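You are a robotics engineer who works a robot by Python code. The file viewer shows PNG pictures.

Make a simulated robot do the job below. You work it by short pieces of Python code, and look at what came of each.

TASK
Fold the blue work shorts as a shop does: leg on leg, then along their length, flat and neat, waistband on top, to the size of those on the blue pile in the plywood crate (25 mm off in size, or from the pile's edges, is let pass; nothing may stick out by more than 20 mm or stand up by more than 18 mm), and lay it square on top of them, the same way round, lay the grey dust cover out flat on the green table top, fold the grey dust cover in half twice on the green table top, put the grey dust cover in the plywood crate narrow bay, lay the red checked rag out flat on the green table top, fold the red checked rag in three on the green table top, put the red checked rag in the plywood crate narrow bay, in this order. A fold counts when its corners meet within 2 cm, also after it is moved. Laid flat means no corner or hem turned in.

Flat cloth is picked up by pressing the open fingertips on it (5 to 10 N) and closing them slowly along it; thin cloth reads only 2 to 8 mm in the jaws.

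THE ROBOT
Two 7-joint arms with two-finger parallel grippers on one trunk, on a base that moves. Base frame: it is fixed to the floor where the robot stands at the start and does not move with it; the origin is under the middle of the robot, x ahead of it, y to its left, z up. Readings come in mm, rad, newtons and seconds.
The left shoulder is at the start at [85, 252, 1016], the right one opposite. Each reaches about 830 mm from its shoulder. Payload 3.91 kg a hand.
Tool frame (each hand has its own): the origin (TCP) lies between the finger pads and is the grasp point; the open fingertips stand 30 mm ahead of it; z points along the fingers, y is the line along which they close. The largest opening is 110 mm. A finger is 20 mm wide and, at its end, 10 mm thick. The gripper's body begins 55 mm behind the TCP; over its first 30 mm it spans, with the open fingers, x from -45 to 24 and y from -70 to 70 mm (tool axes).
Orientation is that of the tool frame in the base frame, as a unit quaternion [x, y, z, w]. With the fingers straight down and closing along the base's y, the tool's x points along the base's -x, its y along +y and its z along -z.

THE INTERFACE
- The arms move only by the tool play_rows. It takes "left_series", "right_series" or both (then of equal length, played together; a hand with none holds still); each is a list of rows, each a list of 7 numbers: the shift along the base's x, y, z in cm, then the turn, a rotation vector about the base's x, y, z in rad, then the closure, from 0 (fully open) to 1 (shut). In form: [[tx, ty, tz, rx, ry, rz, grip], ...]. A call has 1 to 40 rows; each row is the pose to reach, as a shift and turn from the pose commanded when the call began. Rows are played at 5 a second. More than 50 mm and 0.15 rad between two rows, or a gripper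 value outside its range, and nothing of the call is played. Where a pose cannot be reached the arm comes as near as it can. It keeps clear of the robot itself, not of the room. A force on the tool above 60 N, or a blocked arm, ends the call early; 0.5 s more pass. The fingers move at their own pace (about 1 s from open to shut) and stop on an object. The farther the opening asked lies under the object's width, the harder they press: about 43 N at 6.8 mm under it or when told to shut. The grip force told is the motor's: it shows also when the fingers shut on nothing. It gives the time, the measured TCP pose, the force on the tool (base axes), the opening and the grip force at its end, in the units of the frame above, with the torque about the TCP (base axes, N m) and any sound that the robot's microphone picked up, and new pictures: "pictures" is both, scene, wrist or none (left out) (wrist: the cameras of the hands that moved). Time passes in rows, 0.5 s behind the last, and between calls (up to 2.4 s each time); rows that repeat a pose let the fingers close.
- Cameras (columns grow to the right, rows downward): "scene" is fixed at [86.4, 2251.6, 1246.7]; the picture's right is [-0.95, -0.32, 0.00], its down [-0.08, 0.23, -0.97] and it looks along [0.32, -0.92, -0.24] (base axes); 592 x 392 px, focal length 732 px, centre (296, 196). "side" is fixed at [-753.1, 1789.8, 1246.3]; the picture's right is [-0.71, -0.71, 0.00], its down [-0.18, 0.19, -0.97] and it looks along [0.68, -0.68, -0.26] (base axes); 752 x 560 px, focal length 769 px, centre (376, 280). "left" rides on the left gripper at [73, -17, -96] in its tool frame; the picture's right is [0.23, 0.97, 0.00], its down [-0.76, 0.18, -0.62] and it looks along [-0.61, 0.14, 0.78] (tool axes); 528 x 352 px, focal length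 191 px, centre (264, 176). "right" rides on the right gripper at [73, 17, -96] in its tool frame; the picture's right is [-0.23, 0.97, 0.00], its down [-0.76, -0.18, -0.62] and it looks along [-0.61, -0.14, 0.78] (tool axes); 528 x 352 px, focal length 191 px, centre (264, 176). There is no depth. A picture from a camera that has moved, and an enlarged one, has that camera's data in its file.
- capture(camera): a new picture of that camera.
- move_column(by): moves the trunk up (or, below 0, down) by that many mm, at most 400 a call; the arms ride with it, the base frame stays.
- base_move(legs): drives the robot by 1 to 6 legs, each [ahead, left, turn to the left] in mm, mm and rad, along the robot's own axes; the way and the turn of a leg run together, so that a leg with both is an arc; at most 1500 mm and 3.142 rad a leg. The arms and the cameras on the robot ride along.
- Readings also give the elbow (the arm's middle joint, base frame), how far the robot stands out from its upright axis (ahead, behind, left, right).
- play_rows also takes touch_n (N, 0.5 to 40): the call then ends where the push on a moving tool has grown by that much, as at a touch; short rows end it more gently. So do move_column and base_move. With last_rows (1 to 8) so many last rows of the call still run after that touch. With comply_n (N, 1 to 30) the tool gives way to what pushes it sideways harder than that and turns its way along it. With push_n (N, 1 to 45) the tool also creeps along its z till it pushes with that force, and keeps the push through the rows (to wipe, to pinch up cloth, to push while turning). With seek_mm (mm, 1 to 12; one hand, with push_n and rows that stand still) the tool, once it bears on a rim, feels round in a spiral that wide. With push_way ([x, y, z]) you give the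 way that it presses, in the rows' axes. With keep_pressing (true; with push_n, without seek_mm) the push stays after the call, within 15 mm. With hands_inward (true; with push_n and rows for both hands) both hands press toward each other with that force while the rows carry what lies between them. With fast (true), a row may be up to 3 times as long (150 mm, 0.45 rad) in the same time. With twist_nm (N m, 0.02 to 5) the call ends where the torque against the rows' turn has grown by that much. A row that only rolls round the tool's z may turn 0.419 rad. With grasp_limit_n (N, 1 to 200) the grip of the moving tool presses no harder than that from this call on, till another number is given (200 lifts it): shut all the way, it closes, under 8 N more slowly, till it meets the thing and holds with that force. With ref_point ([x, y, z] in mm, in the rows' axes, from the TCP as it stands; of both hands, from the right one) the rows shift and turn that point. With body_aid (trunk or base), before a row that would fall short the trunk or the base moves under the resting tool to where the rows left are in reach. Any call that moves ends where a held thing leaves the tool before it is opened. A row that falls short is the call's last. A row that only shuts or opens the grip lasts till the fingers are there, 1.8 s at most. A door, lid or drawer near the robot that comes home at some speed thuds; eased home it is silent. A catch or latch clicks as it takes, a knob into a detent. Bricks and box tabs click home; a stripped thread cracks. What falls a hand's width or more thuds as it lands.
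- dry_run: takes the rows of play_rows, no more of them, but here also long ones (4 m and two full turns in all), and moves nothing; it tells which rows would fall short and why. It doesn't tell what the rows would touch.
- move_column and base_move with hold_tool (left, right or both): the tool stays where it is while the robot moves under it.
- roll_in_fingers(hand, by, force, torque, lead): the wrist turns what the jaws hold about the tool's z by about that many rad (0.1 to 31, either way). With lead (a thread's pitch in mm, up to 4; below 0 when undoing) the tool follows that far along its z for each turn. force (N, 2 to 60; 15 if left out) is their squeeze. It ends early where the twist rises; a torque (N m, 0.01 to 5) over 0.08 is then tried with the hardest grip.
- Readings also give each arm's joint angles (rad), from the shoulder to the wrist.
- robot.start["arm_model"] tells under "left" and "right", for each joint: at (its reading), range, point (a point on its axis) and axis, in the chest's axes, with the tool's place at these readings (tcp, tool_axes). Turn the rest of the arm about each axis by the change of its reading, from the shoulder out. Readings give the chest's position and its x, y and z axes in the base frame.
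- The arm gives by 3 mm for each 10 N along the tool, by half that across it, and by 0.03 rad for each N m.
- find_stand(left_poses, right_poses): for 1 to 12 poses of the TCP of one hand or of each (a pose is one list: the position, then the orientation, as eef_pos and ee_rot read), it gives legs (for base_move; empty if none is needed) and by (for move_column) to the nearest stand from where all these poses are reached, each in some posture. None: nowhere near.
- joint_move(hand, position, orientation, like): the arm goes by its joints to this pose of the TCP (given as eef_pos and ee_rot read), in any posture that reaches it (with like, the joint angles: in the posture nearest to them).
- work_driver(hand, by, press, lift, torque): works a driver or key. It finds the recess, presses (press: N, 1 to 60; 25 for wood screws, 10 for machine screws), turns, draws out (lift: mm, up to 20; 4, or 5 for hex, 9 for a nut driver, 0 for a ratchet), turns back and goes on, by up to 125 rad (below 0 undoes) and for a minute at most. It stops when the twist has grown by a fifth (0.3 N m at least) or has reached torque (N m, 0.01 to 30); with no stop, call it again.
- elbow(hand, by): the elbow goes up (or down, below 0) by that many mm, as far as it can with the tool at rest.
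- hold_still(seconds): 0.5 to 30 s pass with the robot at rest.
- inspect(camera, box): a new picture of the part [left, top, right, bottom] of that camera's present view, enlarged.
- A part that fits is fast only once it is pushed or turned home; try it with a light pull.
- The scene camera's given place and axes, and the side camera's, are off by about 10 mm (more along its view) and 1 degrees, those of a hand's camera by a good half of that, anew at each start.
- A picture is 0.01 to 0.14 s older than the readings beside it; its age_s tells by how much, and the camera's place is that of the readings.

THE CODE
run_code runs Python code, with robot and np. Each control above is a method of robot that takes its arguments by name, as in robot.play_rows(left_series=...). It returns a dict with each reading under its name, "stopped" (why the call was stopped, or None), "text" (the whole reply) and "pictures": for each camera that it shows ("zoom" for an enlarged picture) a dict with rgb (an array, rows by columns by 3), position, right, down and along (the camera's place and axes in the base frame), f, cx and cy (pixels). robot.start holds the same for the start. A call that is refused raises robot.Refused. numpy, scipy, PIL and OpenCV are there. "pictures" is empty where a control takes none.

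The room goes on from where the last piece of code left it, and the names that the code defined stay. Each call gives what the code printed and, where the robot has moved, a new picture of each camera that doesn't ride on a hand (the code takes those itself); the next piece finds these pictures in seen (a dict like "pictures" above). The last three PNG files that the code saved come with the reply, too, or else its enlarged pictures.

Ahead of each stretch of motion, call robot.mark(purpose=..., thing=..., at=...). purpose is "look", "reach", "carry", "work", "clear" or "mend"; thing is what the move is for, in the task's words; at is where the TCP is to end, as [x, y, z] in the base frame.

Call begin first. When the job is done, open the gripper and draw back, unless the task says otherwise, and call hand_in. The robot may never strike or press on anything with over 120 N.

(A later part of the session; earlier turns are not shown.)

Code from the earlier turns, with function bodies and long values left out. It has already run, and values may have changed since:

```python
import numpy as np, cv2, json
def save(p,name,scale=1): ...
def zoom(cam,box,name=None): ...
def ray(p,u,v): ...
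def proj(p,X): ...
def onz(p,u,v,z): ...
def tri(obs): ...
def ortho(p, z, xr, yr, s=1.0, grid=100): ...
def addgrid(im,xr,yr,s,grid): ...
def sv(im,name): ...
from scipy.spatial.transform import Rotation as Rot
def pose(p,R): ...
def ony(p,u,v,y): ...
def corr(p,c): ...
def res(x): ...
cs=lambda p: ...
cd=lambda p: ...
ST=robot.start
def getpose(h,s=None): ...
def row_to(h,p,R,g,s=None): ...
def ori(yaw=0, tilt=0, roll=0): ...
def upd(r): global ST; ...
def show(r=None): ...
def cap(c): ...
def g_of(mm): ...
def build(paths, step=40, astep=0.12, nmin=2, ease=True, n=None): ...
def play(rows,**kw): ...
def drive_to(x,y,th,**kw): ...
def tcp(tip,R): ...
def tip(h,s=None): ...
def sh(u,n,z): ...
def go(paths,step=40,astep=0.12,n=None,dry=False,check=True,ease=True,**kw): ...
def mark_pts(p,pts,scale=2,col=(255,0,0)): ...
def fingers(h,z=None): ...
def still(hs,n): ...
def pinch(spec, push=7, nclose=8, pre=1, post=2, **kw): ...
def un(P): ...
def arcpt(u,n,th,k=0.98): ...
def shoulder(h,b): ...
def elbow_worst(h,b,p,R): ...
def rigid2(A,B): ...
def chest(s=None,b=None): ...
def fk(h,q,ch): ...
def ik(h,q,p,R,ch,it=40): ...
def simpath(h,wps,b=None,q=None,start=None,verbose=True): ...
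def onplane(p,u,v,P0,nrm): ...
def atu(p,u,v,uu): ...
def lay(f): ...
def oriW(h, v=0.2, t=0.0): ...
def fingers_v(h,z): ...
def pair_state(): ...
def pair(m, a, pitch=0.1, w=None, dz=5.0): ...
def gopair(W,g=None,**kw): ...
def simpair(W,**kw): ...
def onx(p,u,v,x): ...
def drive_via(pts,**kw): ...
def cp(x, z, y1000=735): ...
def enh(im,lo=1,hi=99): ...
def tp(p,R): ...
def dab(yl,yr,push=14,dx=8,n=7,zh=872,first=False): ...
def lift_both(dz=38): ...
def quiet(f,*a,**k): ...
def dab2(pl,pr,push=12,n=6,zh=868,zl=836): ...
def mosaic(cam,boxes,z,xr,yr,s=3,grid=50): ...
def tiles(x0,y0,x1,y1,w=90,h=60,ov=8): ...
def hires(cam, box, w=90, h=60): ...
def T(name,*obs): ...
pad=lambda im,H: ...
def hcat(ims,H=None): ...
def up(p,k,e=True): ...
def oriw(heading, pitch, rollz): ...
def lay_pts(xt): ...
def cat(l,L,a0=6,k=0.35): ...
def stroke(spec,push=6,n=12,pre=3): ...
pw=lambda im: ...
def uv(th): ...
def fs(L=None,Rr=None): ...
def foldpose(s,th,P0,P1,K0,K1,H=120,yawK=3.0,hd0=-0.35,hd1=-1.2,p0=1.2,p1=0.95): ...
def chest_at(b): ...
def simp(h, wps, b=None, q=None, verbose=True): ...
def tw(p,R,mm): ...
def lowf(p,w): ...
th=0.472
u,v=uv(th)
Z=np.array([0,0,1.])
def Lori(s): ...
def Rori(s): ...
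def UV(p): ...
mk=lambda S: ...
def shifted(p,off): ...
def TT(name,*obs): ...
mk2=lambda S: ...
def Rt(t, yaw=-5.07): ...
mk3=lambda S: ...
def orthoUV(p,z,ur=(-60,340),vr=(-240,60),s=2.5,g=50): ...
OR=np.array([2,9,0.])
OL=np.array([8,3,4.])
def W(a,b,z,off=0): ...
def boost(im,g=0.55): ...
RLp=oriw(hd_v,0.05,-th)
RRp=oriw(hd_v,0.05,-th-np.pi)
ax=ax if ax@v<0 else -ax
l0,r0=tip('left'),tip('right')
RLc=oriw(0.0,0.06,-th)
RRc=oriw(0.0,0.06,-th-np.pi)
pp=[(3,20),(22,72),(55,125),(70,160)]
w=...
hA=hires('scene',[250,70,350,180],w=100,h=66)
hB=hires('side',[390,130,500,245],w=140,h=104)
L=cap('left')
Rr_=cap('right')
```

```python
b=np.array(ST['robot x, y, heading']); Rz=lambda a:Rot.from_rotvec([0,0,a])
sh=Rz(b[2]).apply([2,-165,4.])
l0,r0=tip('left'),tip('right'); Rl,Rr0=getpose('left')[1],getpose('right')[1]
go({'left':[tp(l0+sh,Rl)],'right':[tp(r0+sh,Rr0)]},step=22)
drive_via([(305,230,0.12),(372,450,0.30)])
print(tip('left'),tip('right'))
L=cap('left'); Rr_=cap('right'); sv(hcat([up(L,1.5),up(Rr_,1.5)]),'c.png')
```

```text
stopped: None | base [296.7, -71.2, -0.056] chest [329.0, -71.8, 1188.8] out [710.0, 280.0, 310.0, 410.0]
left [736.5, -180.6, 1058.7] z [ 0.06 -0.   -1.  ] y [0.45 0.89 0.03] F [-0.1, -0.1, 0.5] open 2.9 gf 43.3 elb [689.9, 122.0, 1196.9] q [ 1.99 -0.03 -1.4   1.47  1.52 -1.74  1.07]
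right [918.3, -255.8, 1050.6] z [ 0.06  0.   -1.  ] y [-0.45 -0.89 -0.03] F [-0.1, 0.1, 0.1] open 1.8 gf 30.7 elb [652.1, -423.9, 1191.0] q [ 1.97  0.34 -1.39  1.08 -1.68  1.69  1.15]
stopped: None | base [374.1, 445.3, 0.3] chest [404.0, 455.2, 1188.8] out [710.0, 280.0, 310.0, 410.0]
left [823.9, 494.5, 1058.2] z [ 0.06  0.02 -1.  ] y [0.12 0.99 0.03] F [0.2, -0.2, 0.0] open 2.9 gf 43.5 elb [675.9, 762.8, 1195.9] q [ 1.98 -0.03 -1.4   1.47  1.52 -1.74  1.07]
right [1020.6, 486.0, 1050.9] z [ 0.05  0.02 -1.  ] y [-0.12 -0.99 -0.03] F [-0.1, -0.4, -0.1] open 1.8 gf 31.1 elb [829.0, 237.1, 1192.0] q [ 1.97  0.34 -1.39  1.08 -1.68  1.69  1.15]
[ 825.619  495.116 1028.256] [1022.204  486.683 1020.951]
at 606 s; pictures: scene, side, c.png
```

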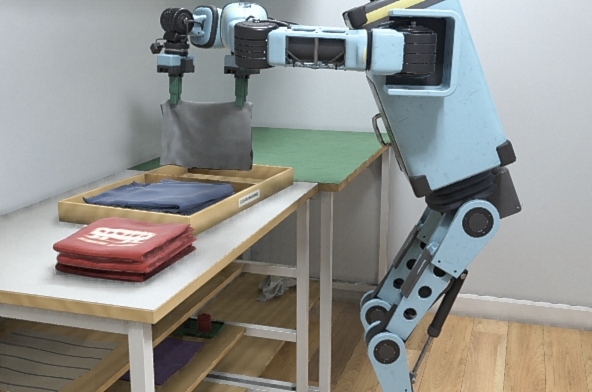

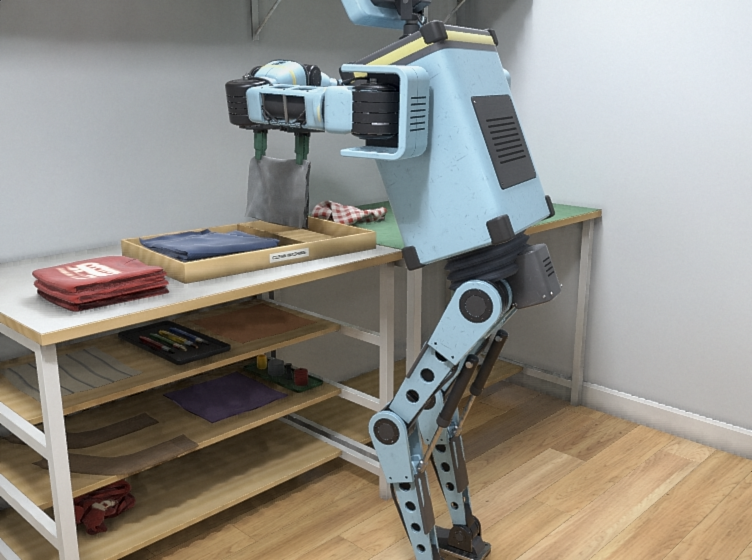

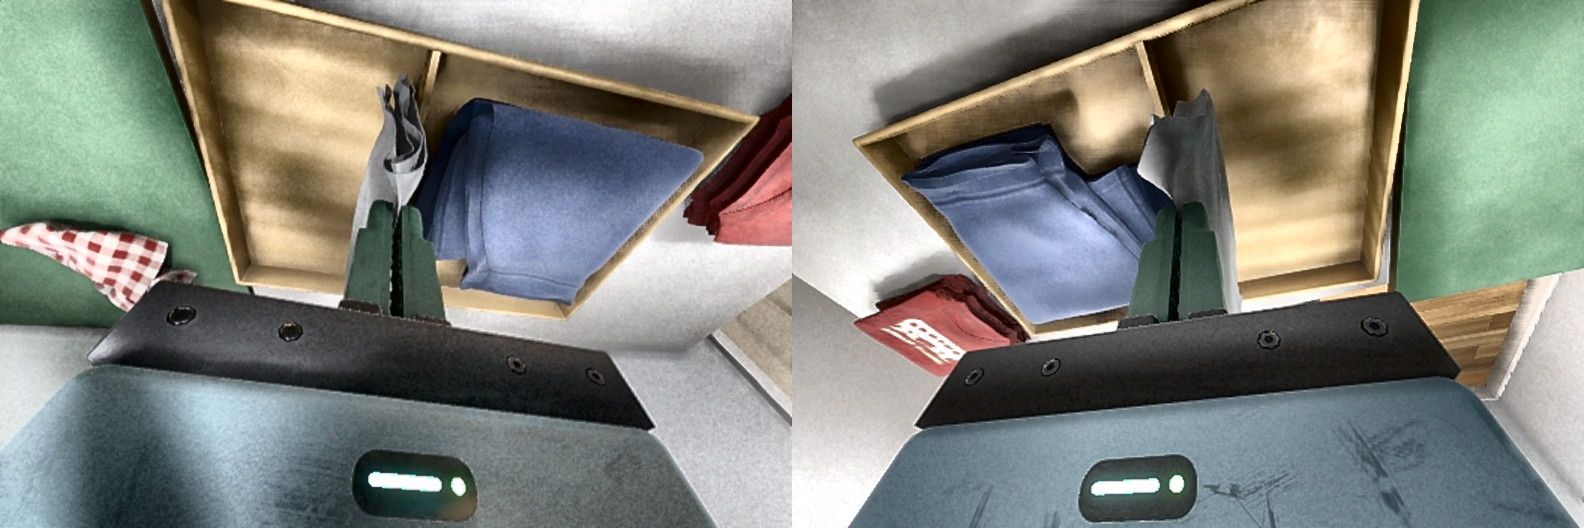

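```python
hL=hires('left',[80,0,330,215],w=130,h=110); hR=hires('right',[210,0,430,215],w=130,h=110)
sv(hcat([ortho(hL,830,(700,1160),(250,600),1.8,50),ortho(hR,826,(700,1160),(250,600),1.8,50)]),'c.png')
hA=hires('scene',[145,90,300,210],w=160,h=106); hB=hires('side',[235,140,385,260],w=160,h=119); sv(enh(hA['rgb']),'a.png'); sv(enh(hB['rgb']),'b.png')
```

```text
at 609 s; pictures: c.png, a.png, b.png
```

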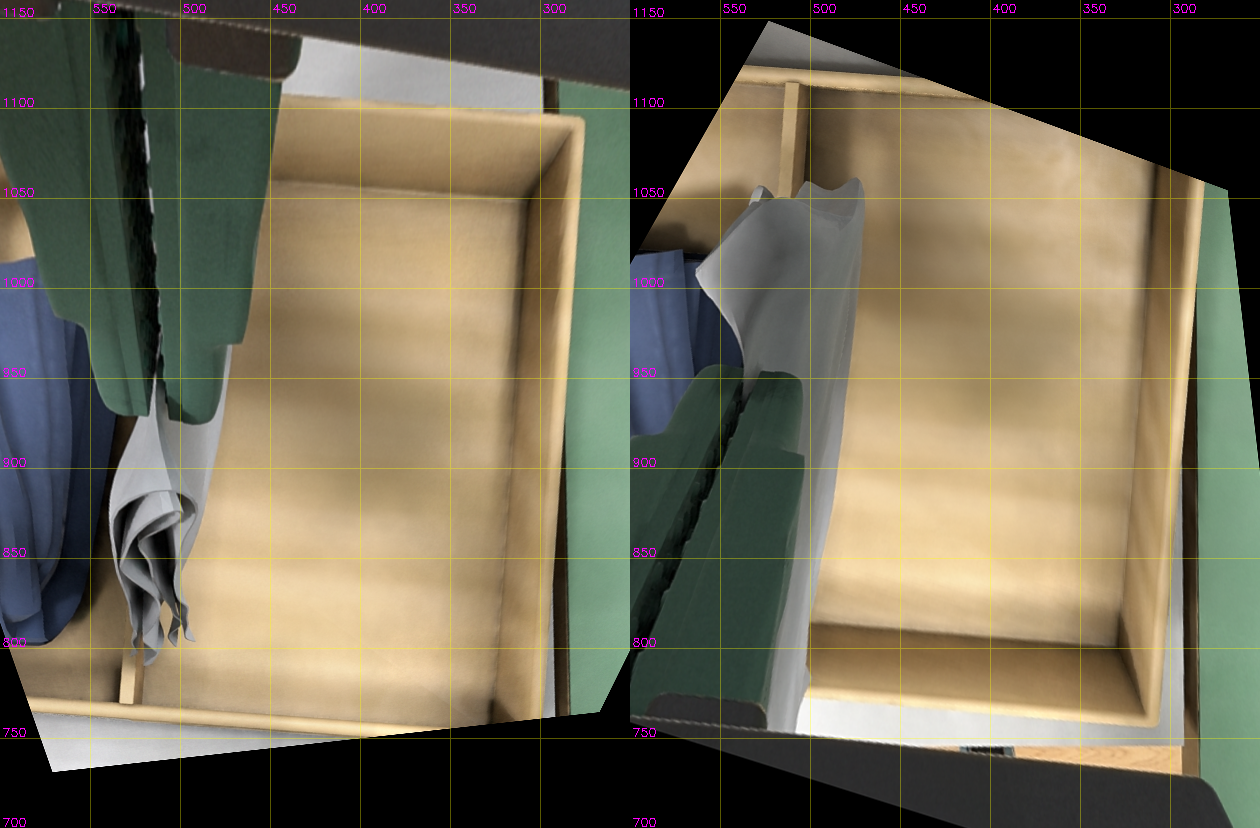

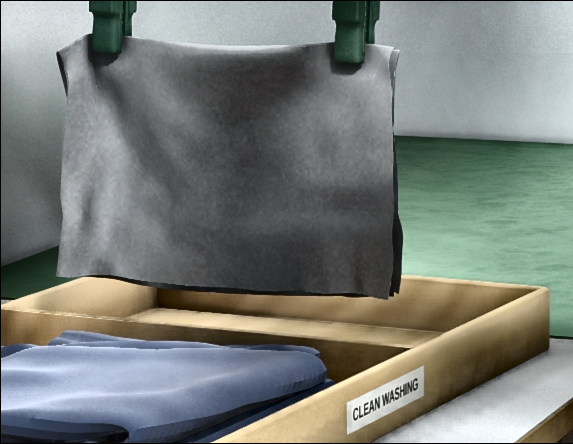

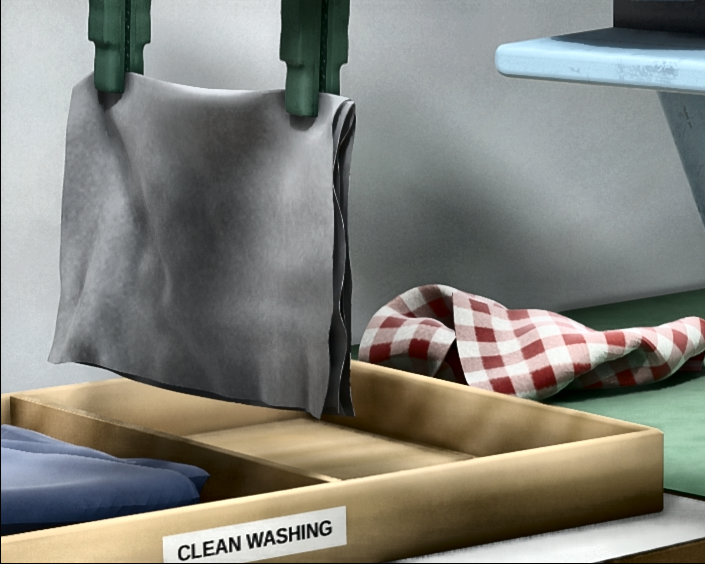

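```python
A,B=cs(hA),cd(hB)
T('near top-layer',(A,1,388,299),(B,1,320,419)); T('near bottom-layer',(A,1,398,293),(B,1,354,416)); T('far',(A,1,56,276),(B,1,48,361))
T('tipL',(A,1,348,63),(B,1,302,117)); T('tipR',(A,1,107,55),(B,1,110,94))
T('crate nr corner top',(A,1,549,288),(B,1,661,431)); T('divider near end',(A,1,408,347),(B,1,337,481)); T('floor far right',(A,1,158,306),(B,1,318,420))
print(tip('left'),tip('right'))
```

```text
near top-layer (array([788.8, 520.3, 858.9]), [0.7, 0.7])
near bottom-layer (array([791.9, 492.8, 857. ]), [1.3, 1.3])
far (array([1054. ,  514.7,  856.6]), [0.6, 0.6])
tipL (array([ 826.5,  497.6, 1021.7]), [0.5, 0.5])
tipR (array([1021.5,  485.2, 1018.2]), [0.1, 0.1])
crate nr corner top (array([742.4, 297.5, 827.7]), [0.4, 0.4])
divider near end (array([773.3, 521.7, 825.8]), [0.4, 0.4])
floor far right (array([1093.6,  270.9,  782.1]), [1.4, 1.4])
[ 825.619  495.116 1028.256] [1022.204  486.683 1020.951]
at 609 s; pictures: none, as the robot has not moved
```

```python
ub,vb=uv(0.075); l0,r0=tip('left'),tip('right'); Rl,Rr0=getpose('left')[1],getpose('right')[1]
ZF=784; c0=857.5-ZF
def bayw(dy,c,tilt=0):
    Rt_=Rot.from_rotvec(tilt*ub)
    return tp(l0+dy*vb+(c-c0)*Z+[2,0,0],Rt_*Rl),tp(r0+(dy-3)*vb+(c-c0)*Z+[2,0,0],Rt_*Rr0)
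land=[(-16,58,0),(-16,28,0),(-4,9,0),(-8,0,0.03),(-22,-4,0.08),(-42,-11,0.15)]
rest=[]
for l in (25,60,100,130):
    X,h=cat(l,164,a0=12); rest.append((-4-X,h-164,0.2)); print(l,round(X),round(h))
rest.append((-165,-158,0.15))
W1=[bayw(*p) for p in land]; W2=[bayw(*p) for p in rest]
go({'left':[w[0] for w in W1+W2],'right':[w[1] for w in W1+W2]},step=14,dry=True)
simp('left',[(w[0][0]+30*w[0][1].apply([0,0,1]),w[0][1]) for w in W1+W2]); simp('right',[(w[1][0]+30*w[1][1].apply([0,0,1]),w[1][1]) for w in W1+W2])
print(W2[-1][0][1].apply([0,0,1]))
```

```text
25 79 120
60 122 76
100 152 32
130 162 9
DRY 27 left hand would fall short: row 14, 15, 16, 17, 18, 19, 20, 21, 22, 23, 24, 25, 26, 27 (row 14: the arm would meet the robot's body; short by 15.0 mm and 0.017 rad; no clear posture reaches the last pose from here; it does with the base 0.0 mm ahead and -100.0 to the left; it does with the tool turned by [-0.419, -0.314, -0.087] rad about the base axes; with body_aid the robot looks for a place from which the rows are in reach)
  left q [ 1.58 -0.72 -1.82  0.56  1.27 -1.45  0.93] margin -0.40 j2 err 0 elbow [ 622.  533. 1089.] min y 509 z 1089
  right q [ 1.52  0.81 -1.41  1.36 -1.76  1.18  0.96] margin 0.34 j6 err 0 elbow [ 779.   76. 1080.] min y 67 z 1079
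[ 0.068  0.169 -0.983]
at 609 s; pictures: scene, side
```

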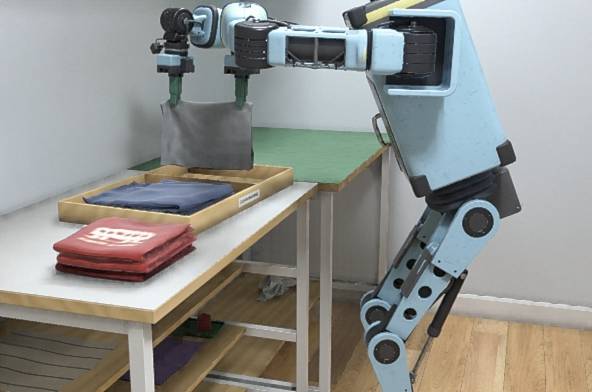

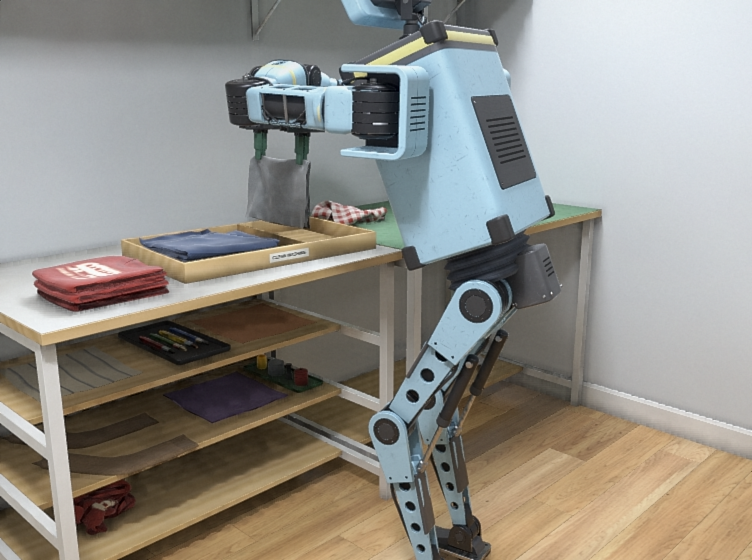

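```python
def pitch_of(C): return np.arctan2(-C[2,0],np.hypot(C[0,0],C[1,0]))
Cs=np.array(robot.start['chest axes']).T; print(pitch_of(Cs),pitch_of(chest()[1]),Cs.round(2))
def chest_z(b,z):
    x=np.interp(z,[1027,1107,1189,1262],[68,54,31,-15]); p=np.interp(z,[1027,1189,1262],[pitch_of(Cs),pitch_of(chest()[1]) if abs(ST['chest position'][2]-1189)<5 else P1189,0])
    Rz_=Rot.from_rotvec([0,0,b[2]]).as_matrix()
    return Rz_@np.array([x,0,z])+[b[0],b[1],0],Rz_@Rot.from_rotvec([0,p,0]).as_matrix()
P1189=pitch_of(chest()[1])
def simz(h,wps,b,z,q=None):
    ch=chest_z(b,z); q=ST[h+'_joint angles'] if q is None else q; worst=np.full(7,9.); err=0; els=[]
    for i,(p,R) in enumerate(wps):
        q,e,el,mg=ik(h,q,tcp(p,R),R,ch,it=80); worst=np.minimum(worst,np.where(np.arange(7)==3,np.minimum(mg,q[3]-0.55),mg)); err=max(err,e); els.append(el)
    return worst.min(),worst.argmin()+1,err,np.array(els),q
tipof=lambda w:(w[0]+30*w[1].apply([0,0,1]),w[1])
def bayw(dy,c,tilt=0,pit=0):
    Rt_=Rot.from_rotvec(tilt*ub-pit*vb)
    return tp(l0+dy*vb+(c-c0)*Z+[2,0,0],Rot.from_rotvec(tilt*ub)*Rl),tp(r0+(dy-3)*vb+(c-c0)*Z+[2,0,0],Rt_*Rr0)
for b in [(350,400,0.15),(355,390,0.1),(370,420,0.1),(370,420,0.2),(385,440,0.1),(400,470,0.0),(400,470,0.1)]:
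  for z in (1110,):
    Wt=[bayw(p[0],p[1],0,0.12) for p in land+rest]
    a=simz('left',[tipof(w[0]) for w in Wt],b,z); c=simz('right',[tipof(w[1]) for w in Wt],b,z)
    print(b,z,'L %.2f j%d e%.0f'%a[:3],'R %.2f j%d e%.0f'%c[:3],'leg',round(min(np.hypot(647-b[0],232-b[1]),np.hypot(700-b[0],280-b[1]))))
```

```text
0.6089155297324981 0.38429842062534936 [[ 0.82  0.    0.57]
 [ 0.    1.    0.  ]
 [-0.57  0.    0.82]]
(350, 400, 0.15) 1110 L 0.13 j6 e0 R 0.17 j4 e0 leg 341
(355, 390, 0.1) 1110 L 0.11 j6 e0 R -0.03 j4 e0 leg 332
(370, 420, 0.1) 1110 L 0.12 j6 e0 R 0.31 j6 e0 leg 335
(370, 420, 0.2) 1110 L 0.11 j2 e0 R 0.28 j6 e0 leg 335
(385, 440, 0.1) 1110 L 0.12 j6 e0 R 0.28 j6 e0 leg 335
(400, 470, 0.0) 1110 L 0.11 j6 e0 R 0.29 j6 e0 leg 343
(400, 470, 0.1) 1110 L 0.10 j2 e0 R 0.26 j6 e0 leg 343
at 609 s; pictures: none, as the robot has not moved
```

```python
import inspect as _i
print(land); print(rest)
show()
```

```text
[(-16, 58, 0), (-16, 28, 0), (-4, 9, 0), (-8, 0, 0.03), (-22, -4, 0.08), (-42, -11, 0.15)]
[(np.float64(-82.96245105250723), np.float64(-44.2097477588716), 0.2), (np.float64(-125.5549354003347), np.float64(-87.88996379800803), 0.2), (np.float64(-156.42936621639254), np.float64(-131.59596987557873), 0.2), (np.float64(-166.27786364775653), np.float64(-154.69992514974254), 0.2), (-165, -158, 0.15)]
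stopped: None | base [374.1, 445.3, 0.3] chest [404.0, 455.2, 1188.8] out [710.0, 280.0, 310.0, 410.0]
left [823.9, 494.5, 1058.2] z [ 0.06  0.02 -1.  ] y [0.12 0.99 0.03] F [0.2, -0.2, 0.0] open 2.9 gf 43.5 elb [675.9, 762.8, 1195.9] q [ 1.98 -0.03 -1.4   1.47  1.52 -1.74  1.07]
right [1020.6, 486.0, 1050.9] z [ 0.05  0.02 -1.  ] y [-0.12 -0.99 -0.03] F [-0.1, -0.4, -0.1] open 1.8 gf 31.1 elb [829.0, 237.1, 1192.0] q [ 1.97  0.34 -1.39  1.08 -1.68  1.69  1.15]
at 609 s; pictures: none, as the robot has not moved
```

```python
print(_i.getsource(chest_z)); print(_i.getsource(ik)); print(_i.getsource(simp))
path=[(0,c0,0)]+list(land)+list(rest)
for b in [(370,420,0.1),(385,440,0.1)]:
  for z in (1189,1150,1110):
    Ls=[];Rs=[]
    for (dy,c,t) in path:
        a,bb=bayw(dy,c,0,0.12)
        Ls.append((tipof(a[0],a[1]),a[1])); Rs.append((tipof(bb[0],bb[1]),bb[1]))
    rl=simz('left',Ls,b,z); rr=simz('right',Rs,b,z)
    print(b,z,np.round(rl[:3],2),np.round(rr[:3],2),rl[3][:,2].min().round(),rr[3][:,2].min().round())
sv(cap('side')['rgb'],'a.png'); sv(cap('scene')['rgb'],'b.png')
```

```text
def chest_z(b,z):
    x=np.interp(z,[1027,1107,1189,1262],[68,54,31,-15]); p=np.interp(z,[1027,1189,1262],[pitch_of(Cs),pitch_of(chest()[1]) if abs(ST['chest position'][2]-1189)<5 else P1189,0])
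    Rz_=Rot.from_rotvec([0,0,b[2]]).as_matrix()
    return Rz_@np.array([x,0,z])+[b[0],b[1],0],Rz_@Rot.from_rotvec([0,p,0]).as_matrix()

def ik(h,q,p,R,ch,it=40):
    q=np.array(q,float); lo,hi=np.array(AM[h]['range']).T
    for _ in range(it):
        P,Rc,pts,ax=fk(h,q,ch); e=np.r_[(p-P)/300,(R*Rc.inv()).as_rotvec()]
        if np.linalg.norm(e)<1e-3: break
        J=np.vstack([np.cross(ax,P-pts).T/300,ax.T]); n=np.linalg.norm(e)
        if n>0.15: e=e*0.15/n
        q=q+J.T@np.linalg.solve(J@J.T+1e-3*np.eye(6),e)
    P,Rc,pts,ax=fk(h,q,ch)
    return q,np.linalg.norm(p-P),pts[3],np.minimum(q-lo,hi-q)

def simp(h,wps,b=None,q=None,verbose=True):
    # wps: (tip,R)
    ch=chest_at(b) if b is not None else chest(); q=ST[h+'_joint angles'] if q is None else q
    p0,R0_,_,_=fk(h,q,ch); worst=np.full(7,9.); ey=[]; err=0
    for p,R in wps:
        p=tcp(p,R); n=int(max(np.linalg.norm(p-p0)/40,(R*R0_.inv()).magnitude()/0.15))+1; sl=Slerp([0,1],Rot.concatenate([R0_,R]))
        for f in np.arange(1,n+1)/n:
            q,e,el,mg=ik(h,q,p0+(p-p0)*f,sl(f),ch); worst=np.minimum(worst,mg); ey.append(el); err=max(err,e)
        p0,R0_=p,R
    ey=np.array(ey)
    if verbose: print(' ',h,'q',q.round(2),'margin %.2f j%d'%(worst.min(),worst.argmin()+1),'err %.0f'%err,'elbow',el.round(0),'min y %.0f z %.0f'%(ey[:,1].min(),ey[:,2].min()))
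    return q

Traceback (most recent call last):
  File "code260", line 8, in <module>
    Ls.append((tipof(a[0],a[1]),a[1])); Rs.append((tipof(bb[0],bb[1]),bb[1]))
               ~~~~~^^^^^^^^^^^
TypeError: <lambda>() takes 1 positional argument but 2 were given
at 609 s; pictures: none, as the robot has not moved
```

```python
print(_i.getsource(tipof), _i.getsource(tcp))
path=[(0,c0,0)]+list(land)+list(rest)
for b in [(370,420,0.1),(385,440,0.1)]:
  for z in (1189,1150,1110):
    Ls=[];Rs=[]
    for (dy,c,t) in path:
        a,bb=bayw(dy,c,0,0.12)
        Ls.append((a[0]+a[1].apply([0,0,30]),a[1])); Rs.append((bb[0]+bb[1].apply([0,0,30]),bb[1]))
    rl=simz('left',Ls,b,z); rr=simz('right',Rs,b,z)
    print(b,z,np.round(rl[:3],2),np.round(rr[:3],2),rl[3][:,2].min().round(),rr[3][:,2].min().round())
sv(cap('side')['rgb'],'a.png'); sv(cap('scene')['rgb'],'b.png')
```

```text
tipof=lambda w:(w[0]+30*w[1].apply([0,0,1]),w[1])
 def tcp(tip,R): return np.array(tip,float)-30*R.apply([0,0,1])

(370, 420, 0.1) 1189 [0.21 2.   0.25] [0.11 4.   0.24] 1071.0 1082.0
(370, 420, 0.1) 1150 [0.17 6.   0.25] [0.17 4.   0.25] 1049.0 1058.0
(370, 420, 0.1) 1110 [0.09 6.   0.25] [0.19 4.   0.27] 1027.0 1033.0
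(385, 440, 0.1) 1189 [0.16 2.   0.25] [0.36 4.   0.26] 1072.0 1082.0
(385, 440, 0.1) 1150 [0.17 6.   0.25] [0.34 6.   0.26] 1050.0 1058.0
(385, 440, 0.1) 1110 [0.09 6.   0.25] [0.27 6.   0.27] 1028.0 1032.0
at 609 s; pictures: a.png, b.png
```

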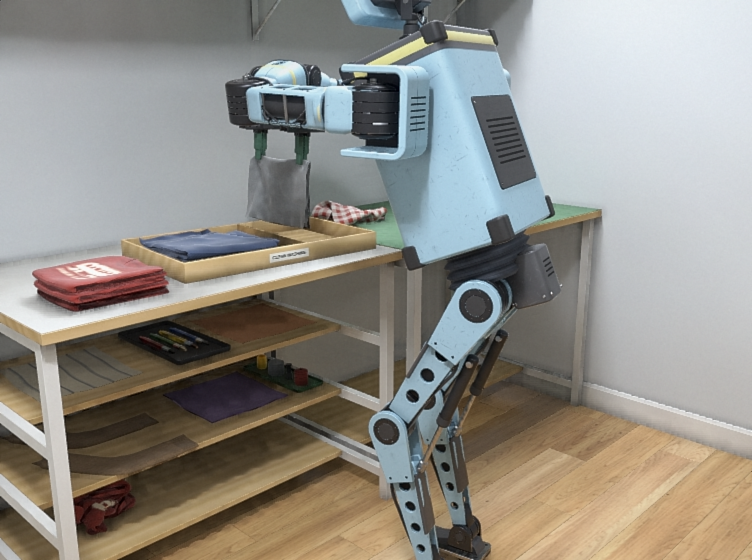

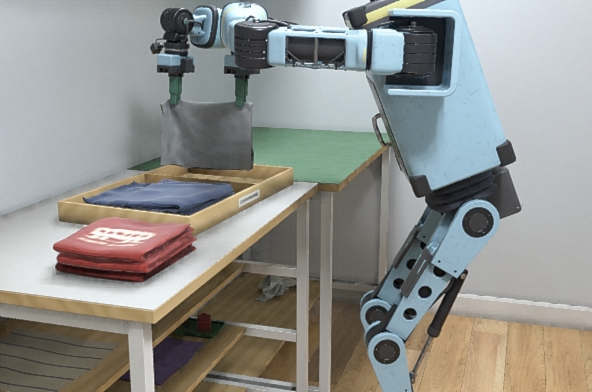

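```python
for b in [(385,440,0.1),(385,440,0.14),(382,440,0.18)]:
  for pit in (0,0.06,0.12):
    Ls=[];Rs=[]
    for (dy,c,t) in path:
        a,bb=bayw(dy,c,0,pit)
        Ls.append(tipof(a)); Rs.append(tipof(bb))
    rl=simz('left',Ls,b,1189); rr=simz('right',Rs,b,1189); r1=simz('right',Rs[:1],b,1189)
    print(b,pit,np.round(rl[:3],2),np.round(rr[:3],2),np.round(r1[:3],2),rl[4].round(2),rr[4].round(2))
```

```text
(385, 440, 0.1) 0 [0.16 2.   0.25] [0.12 4.   0.24] [0.12 4.   0.02] [ 1.61 -0.24 -1.69  1.19  1.21 -1.43  1.26] [ 1.63  0.4  -1.52  1.08 -1.83  1.31  0.92]
(385, 440, 0.1) 0.06 [0.16 2.   0.25] [0.25 4.   0.24] [0.25 4.   0.01] [ 1.61 -0.24 -1.69  1.19  1.21 -1.43  1.26] [ 1.63  0.44 -1.54  1.16 -1.88  1.27  0.99]
(385, 440, 0.1) 0.12 [0.16 2.   0.25] [0.36 4.   0.26] [0.36 4.   0.26] [ 1.61 -0.24 -1.69  1.19  1.21 -1.43  1.26] [ 1.63  0.46 -1.56  1.23 -1.94  1.23  1.05]
(385, 440, 0.14) 0 [0.1  2.   0.25] [0.23 4.   0.24] [0.23 4.   0.03] [ 1.61 -0.3  -1.7   1.13  1.22 -1.42  1.22] [ 1.62  0.48 -1.52  1.15 -1.83  1.31  0.96]
(385, 440, 0.14) 0.06 [0.1  2.   0.25] [0.34 4.   0.25] [0.34 4.   0.01] [ 1.61 -0.3  -1.7   1.13  1.22 -1.42  1.22] [ 1.62  0.51 -1.54  1.22 -1.89  1.27  1.02]
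(385, 440, 0.14) 0.12 [0.1  2.   0.25] [0.4  6.   0.25] [0.4  6.   0.01] [ 1.61 -0.3  -1.7   1.13  1.22 -1.42  1.22] [ 1.62  0.53 -1.56  1.29 -1.95  1.23  1.09]
(382, 440, 0.18) 0 [0.05 2.   0.25] [0.31 4.   0.24] [0.31 4.   0.05] [ 1.61 -0.35 -1.7   1.07  1.23 -1.41  1.17] [ 1.61  0.54 -1.51  1.19 -1.83  1.3   0.98]
(382, 440, 0.18) 0.06 [0.05 2.   0.25] [0.37 6.   0.25] [0.37 6.   0.03] [ 1.61 -0.35 -1.7   1.07  1.23 -1.41  1.17] [ 1.61  0.57 -1.53  1.27 -1.89  1.26  1.04]
(382, 440, 0.18) 0.12 [0.05 2.   0.25] [0.39 6.   0.25] [0.39 6.   0.03] [ 1.61 -0.35 -1.7   1.07  1.23 -1.41  1.17] [ 1.62  0.59 -1.56  1.33 -1.95  1.23  1.11]
at 609 s; pictures: none, as the robot has not moved
```

```python
a,bb=bayw(*land[-1][:2],0,0.06)
robot.mark(purpose='carry',thing='grey dust cover',at=[float(x) for x in bayw(-165,-158,0,0.06)[0][0]])
r=drive_to(385,440,0.11,hold_tool='both')
print(r['text'][:300])
wl=[];wr=[]
for (dy,c,t) in path[1:]:
    a,bb=bayw(dy,c,0,0.06); wl.append(a); wr.append(bb)
print(go({'left':wl,'right':wr},step=25,dry=True))
sv(zoom('scene',[100,60,330,230])['rgb'],'a.png')
```

```text
stopped: None | base [379.6, 440.5, 0.106] chest [416.8, 444.2, 1189.0] out [730.0, 280.0, 360.0, 310.0]
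left [824.6, 495.3, 1058.5] z [ 0.05  0.02 -1.  ] y [0.12 0.99 0.03] F [-0.2, -0.5, 0.0] open 2.9 gf 42.7 elb [731.0, 782.1, 1185.8] q [ 1.95  0.24 -1.37  1.74  1.54 -1.78  1.25]
right [1021.2, 486.7, 1050.7] z [ 0.05  0.02 -1.  ] y [-0.12 -0.99 -0.03] F [0.1, -0.3, -0.1] open 1.8 gf 30.9 elb [785.9, 273.9, 1201.0] q [ 2.   -0.04 -1.41  0.7  -1.69  1.66  0.96]
clock: 610.8
left_eef_pos: [824.6, 495.3, 1058.5]
left_ee_rot: [0.062, 0.998, 0.012, 0.026]
left_force: [-0.2, -0.5, 0.0]
left_moment: [0.08, -0.04, -0.03]
left_opening: 2.9
left_grasp_force: 42.7
left_joint angles: [1.951, 0.237, -1.367, 1.735, 1.541, -1.782, 1.255]
left_elbow: [731.0, 782.1, 1185.
DRY 15 every row is in reach
True
at 611 s; pictures: scene, side, a.png
```

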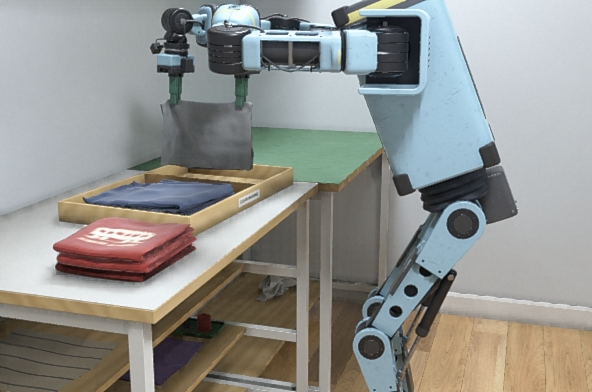

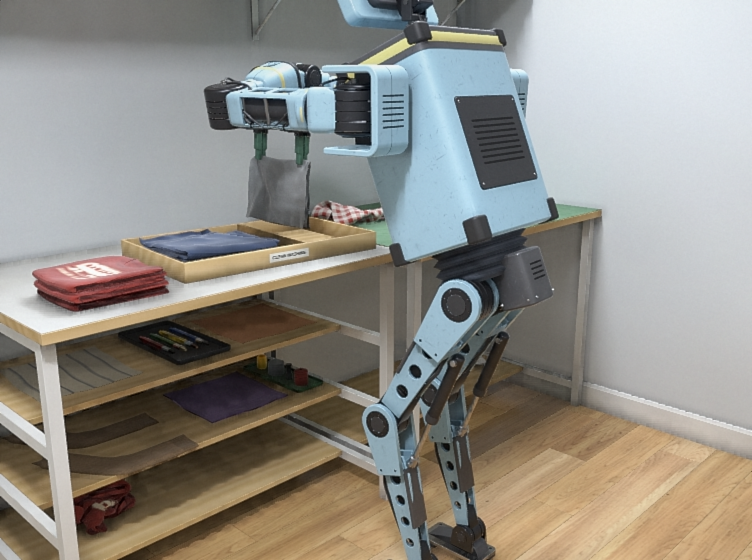

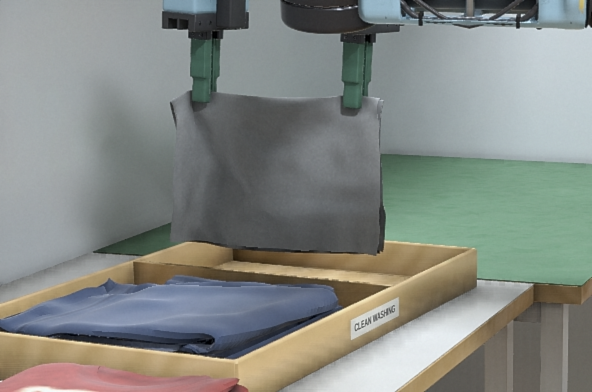

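```python
nl=len(land)
r=go({'left':wl[:nl],'right':wr[:nl]},step=14)
pl=cap('left'); pr=cap('right')
sv(hires('left',[0,0,528,352],1056,704)['rgb'] if False else up(pl,2)['rgb'] if isinstance(up(pl,2),dict) else up(pl,2),'a.png')
x=up(pr,2); sv(x['rgb'] if isinstance(x,dict) else x,'b.png')
sv(zoom('side',[220,140,400,275])['rgb'],'c.png')
```

```text
stopped: None | base [379.6, 440.4, 0.106] chest [416.3, 443.8, 1189.6] out [710.0, 280.0, 320.0, 350.0]
left [823.3, 452.0, 973.4] z [ 0.06  0.02 -1.  ] y [0.12 0.99 0.03] F [0.0, -0.8, 0.2] open 2.9 gf 43.2 elb [736.9, 747.0, 1152.8] q [ 1.86  0.13 -1.52  1.66  1.43 -1.62  1.29]
right [1017.1, 441.1, 966.4] z [ 0.11  0.02 -0.99] y [-0.12 -0.99 -0.04] F [-0.2, 0.0, 0.0] open 1.8 gf 31.5 elb [795.0, 203.0, 1152.0] q [ 1.86  0.18 -1.47  1.03 -1.78  1.51  1.08]
at 614 s; pictures: scene, side, a.png, b.png, c.png
```

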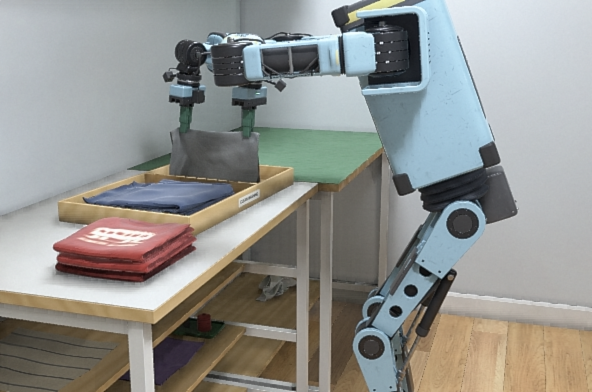

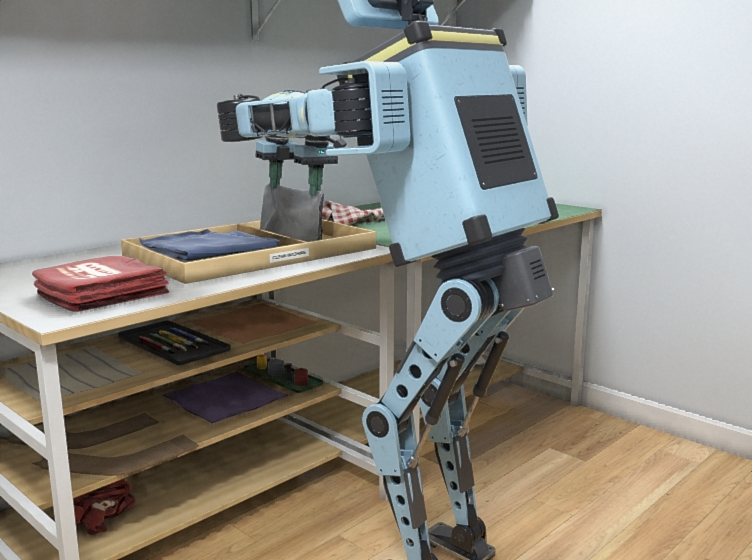

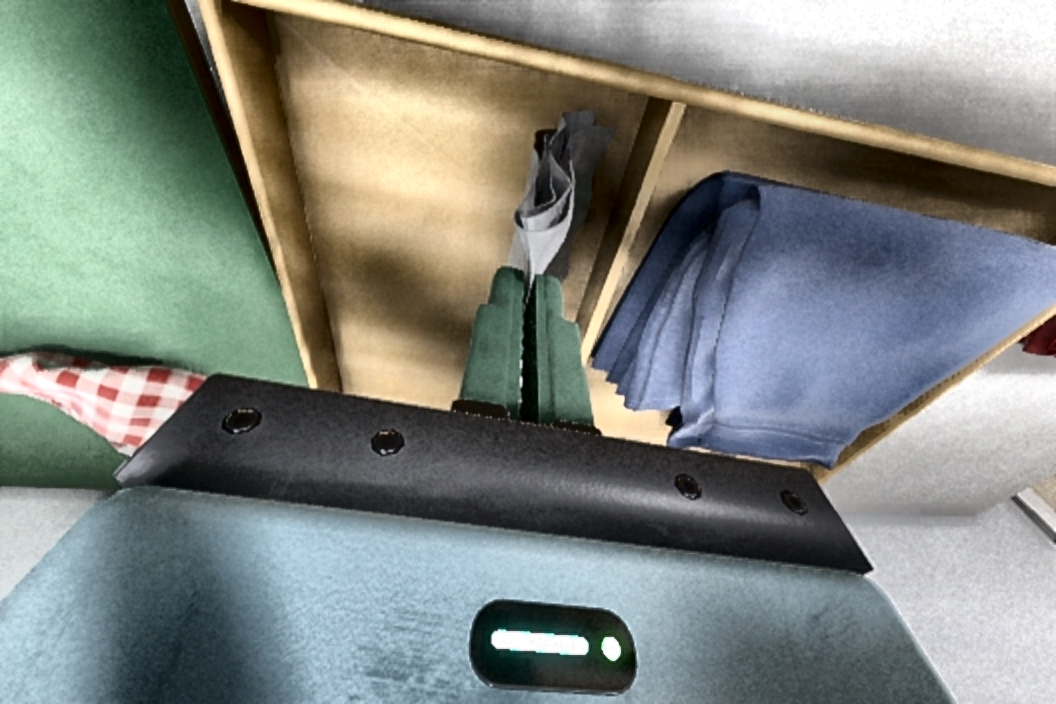

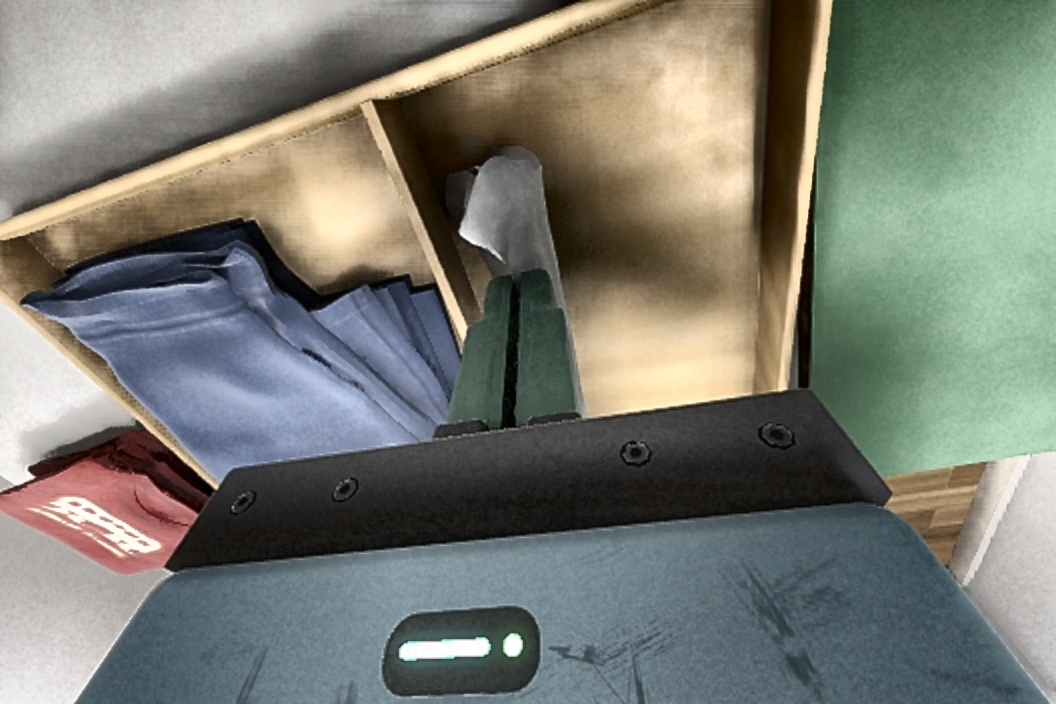

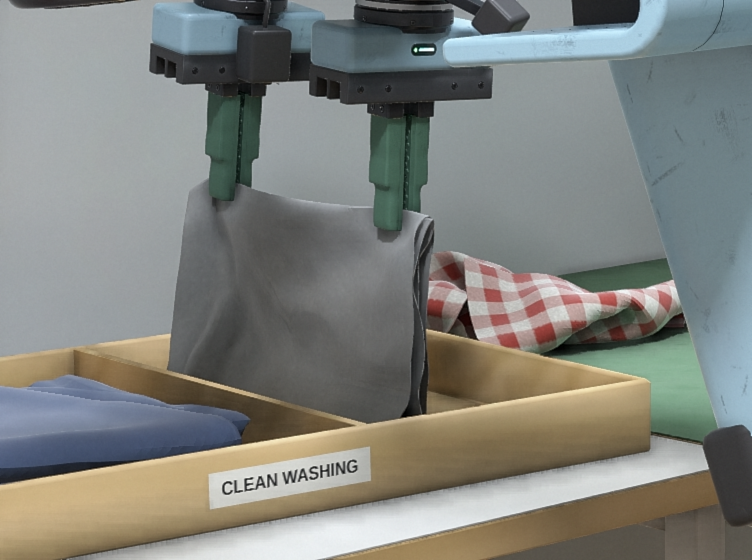

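```python
a=zoom('left',[225,35,345,135]); b=zoom('right',[195,50,315,150])
sv(enh(a['rgb']) if True else a['rgb'],'a.png'); sv(enh(b['rgb']),'b.png')
print(onz(pl,np.array([608,128])/2,784) if False else '')
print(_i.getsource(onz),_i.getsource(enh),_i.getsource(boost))
```

```text
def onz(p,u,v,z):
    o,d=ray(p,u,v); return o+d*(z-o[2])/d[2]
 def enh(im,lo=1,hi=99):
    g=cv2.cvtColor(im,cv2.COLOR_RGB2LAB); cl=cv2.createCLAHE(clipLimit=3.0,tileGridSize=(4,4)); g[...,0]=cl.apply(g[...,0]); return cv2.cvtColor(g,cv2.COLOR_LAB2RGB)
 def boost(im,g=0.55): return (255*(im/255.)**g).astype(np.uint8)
at 614 s; pictures: a.png, b.png
```

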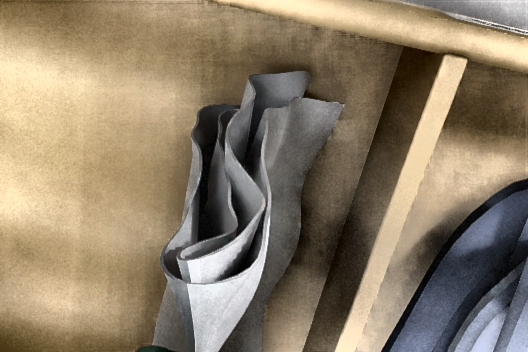

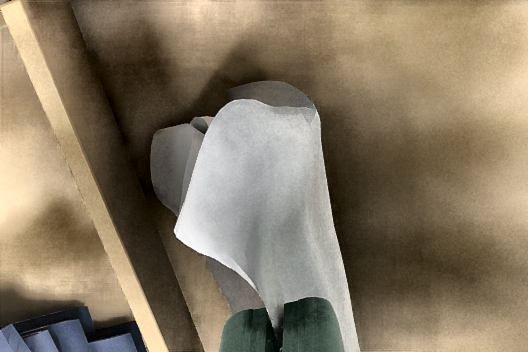

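```python
for uv_ in [(345,103),(310,72),(250,75),(235,106),(200,108),(303,190),(295,250)]:
    print(uv_,onz(a,*uv_,786).round(0))
print('div bottom',onz(a,402,48,784).round(0),onz(a,307,350,784).round(0),'top',onz(a,444,55,826).round(0),onz(a,337,350,826).round(0))
for uv_ in [(153,130),(152,175),(175,213),(190,120),(275,82),(318,110),(232,95)]:
    print(uv_,onz(b,*uv_,788).round(0))
print('div bottom',onz(b,215,350,784).round(0),onz(b,105,80,784).round(0),'top',onz(b,22,0,826).round(0),onz(b,167,350,826).round(0))
print(tip('left'),tip('right'))
```

```text
(345, 103) [794. 510. 786.]
(310, 72) [785. 495. 786.]
(250, 75) [789. 474. 786.]
(235, 106) [799. 470. 786.]
(200, 108) [801. 457. 786.]
(303, 190) [825. 501. 786.]
(295, 250) [849. 503. 786.]
div bottom [775. 526. 784.] [896. 519. 784.] top [771. 527. 826.] [872. 520. 826.]
(153, 130) [1064.  495.  788.]
(152, 175) [1049.  503.  788.]
(175, 213) [1032.  501.  788.]
(190, 120) [1062.  480.  788.]
(275, 82) [1063.  445.  788.]
(318, 110) [1049.  433.  788.]
(232, 95) [1065.  462.  788.]
div bottom [969. 511. 784.] [1085.  506.  784.] top [1112.  507.  826.] [991. 515. 826.]
[824.959 452.621 943.452] [1020.501  441.795  936.601]
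at 614 s; pictures: none, as the robot has not moved
```

```python
wl=[];wr=[]
for (dy,c,t) in rest:
    a,bb=bayw(dy,c,0,0.06); wl.append(a); wr.append(bb)
r=go({'left':wl,'right':wr},step=20,touch_n=8) if False else go({'left':wl,'right':wr},step=20)
print(tip('left'),tip('right'))
pl=cap('left'); pr=cap('right')
sv(up(pl,2),'a.png'); sv(up(pr,2),'b.png')
sv(zoom('side',[220,160,400,295])['rgb'],'c.png')
```

```text
stopped: None | base [379.5, 440.5, 0.106] chest [415.8, 444.2, 1189.4] out [690.0, 280.0, 320.0, 440.0]
left [812.8, 328.5, 831.1] z [ 0.06  0.01 -1.  ] y [0.12 0.99 0.02] F [0.4, -2.6, 11.0] open 2.9 gf 43.1 elb [715.9, 617.2, 1079.0] q [ 1.64 -0.26 -1.72  1.19  1.24 -1.4   1.27]
right [1007.5, 318.6, 818.7] z [ 0.11  0.02 -0.99] y [-0.12 -0.99 -0.03] F [-0.4, 0.0, 1.1] open 1.8 gf 31.1 elb [769.1, 109.0, 1081.0] q [ 1.62  0.45 -1.54  1.18 -1.89  1.27  1.  ]
[814.748 328.919 801.166] [1010.886  319.059  788.895]
at 617 s; pictures: scene, side, a.png, b.png, c.png
```

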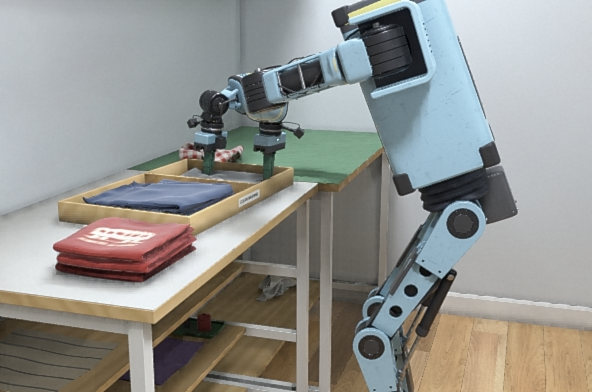

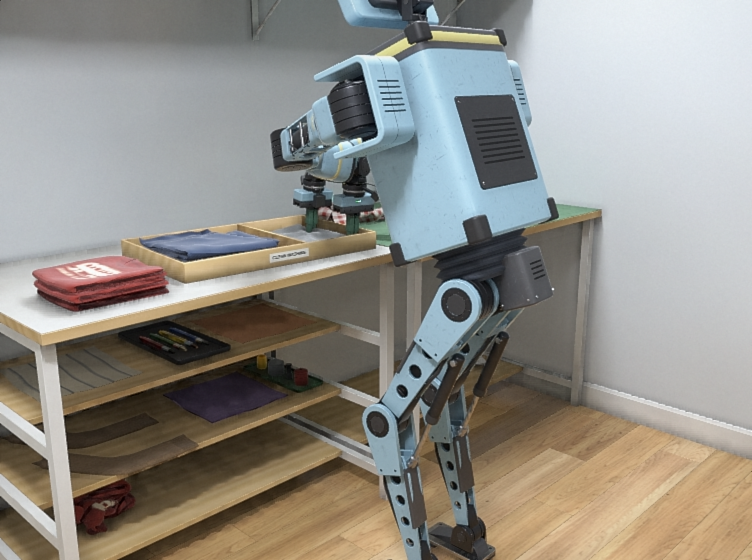

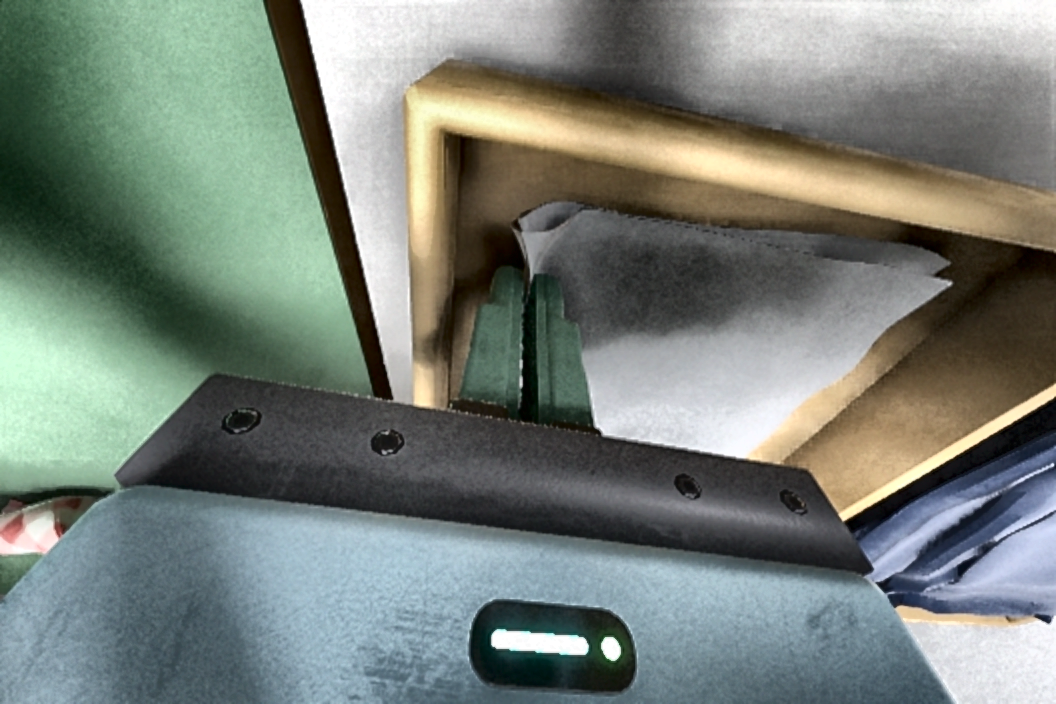

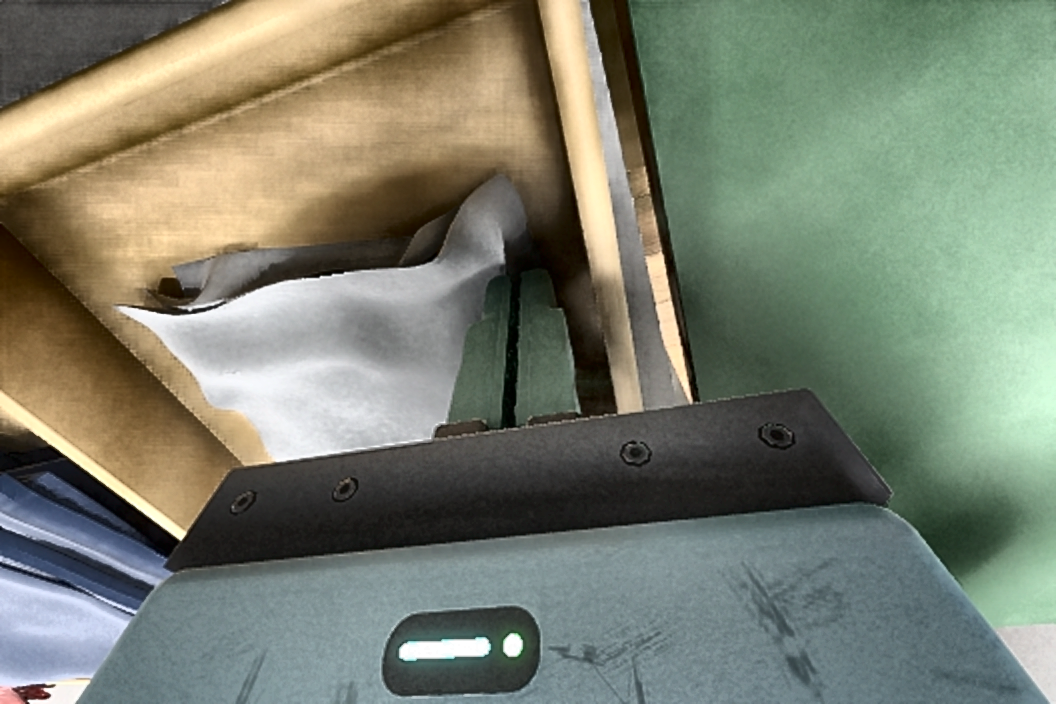

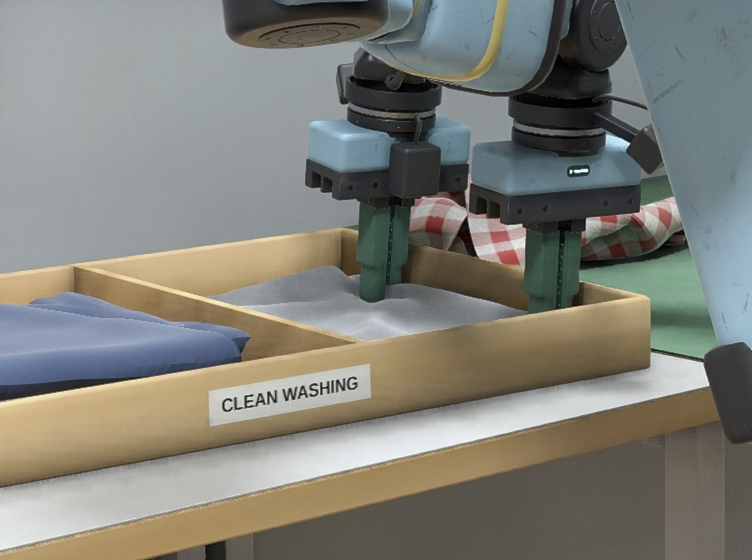

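```python
a=zoom('left',[400,90,500,157]); b=zoom('right',[40,105,160,185]); c=zoom('right',[180,70,300,150])
sv(enh(a['rgb']),'a.png'); sv(enh(b['rgb']),'b.png'); sv(enh(c['rgb']),'c.png')
```

```text
at 617 s; pictures: a.png, b.png, c.png
```

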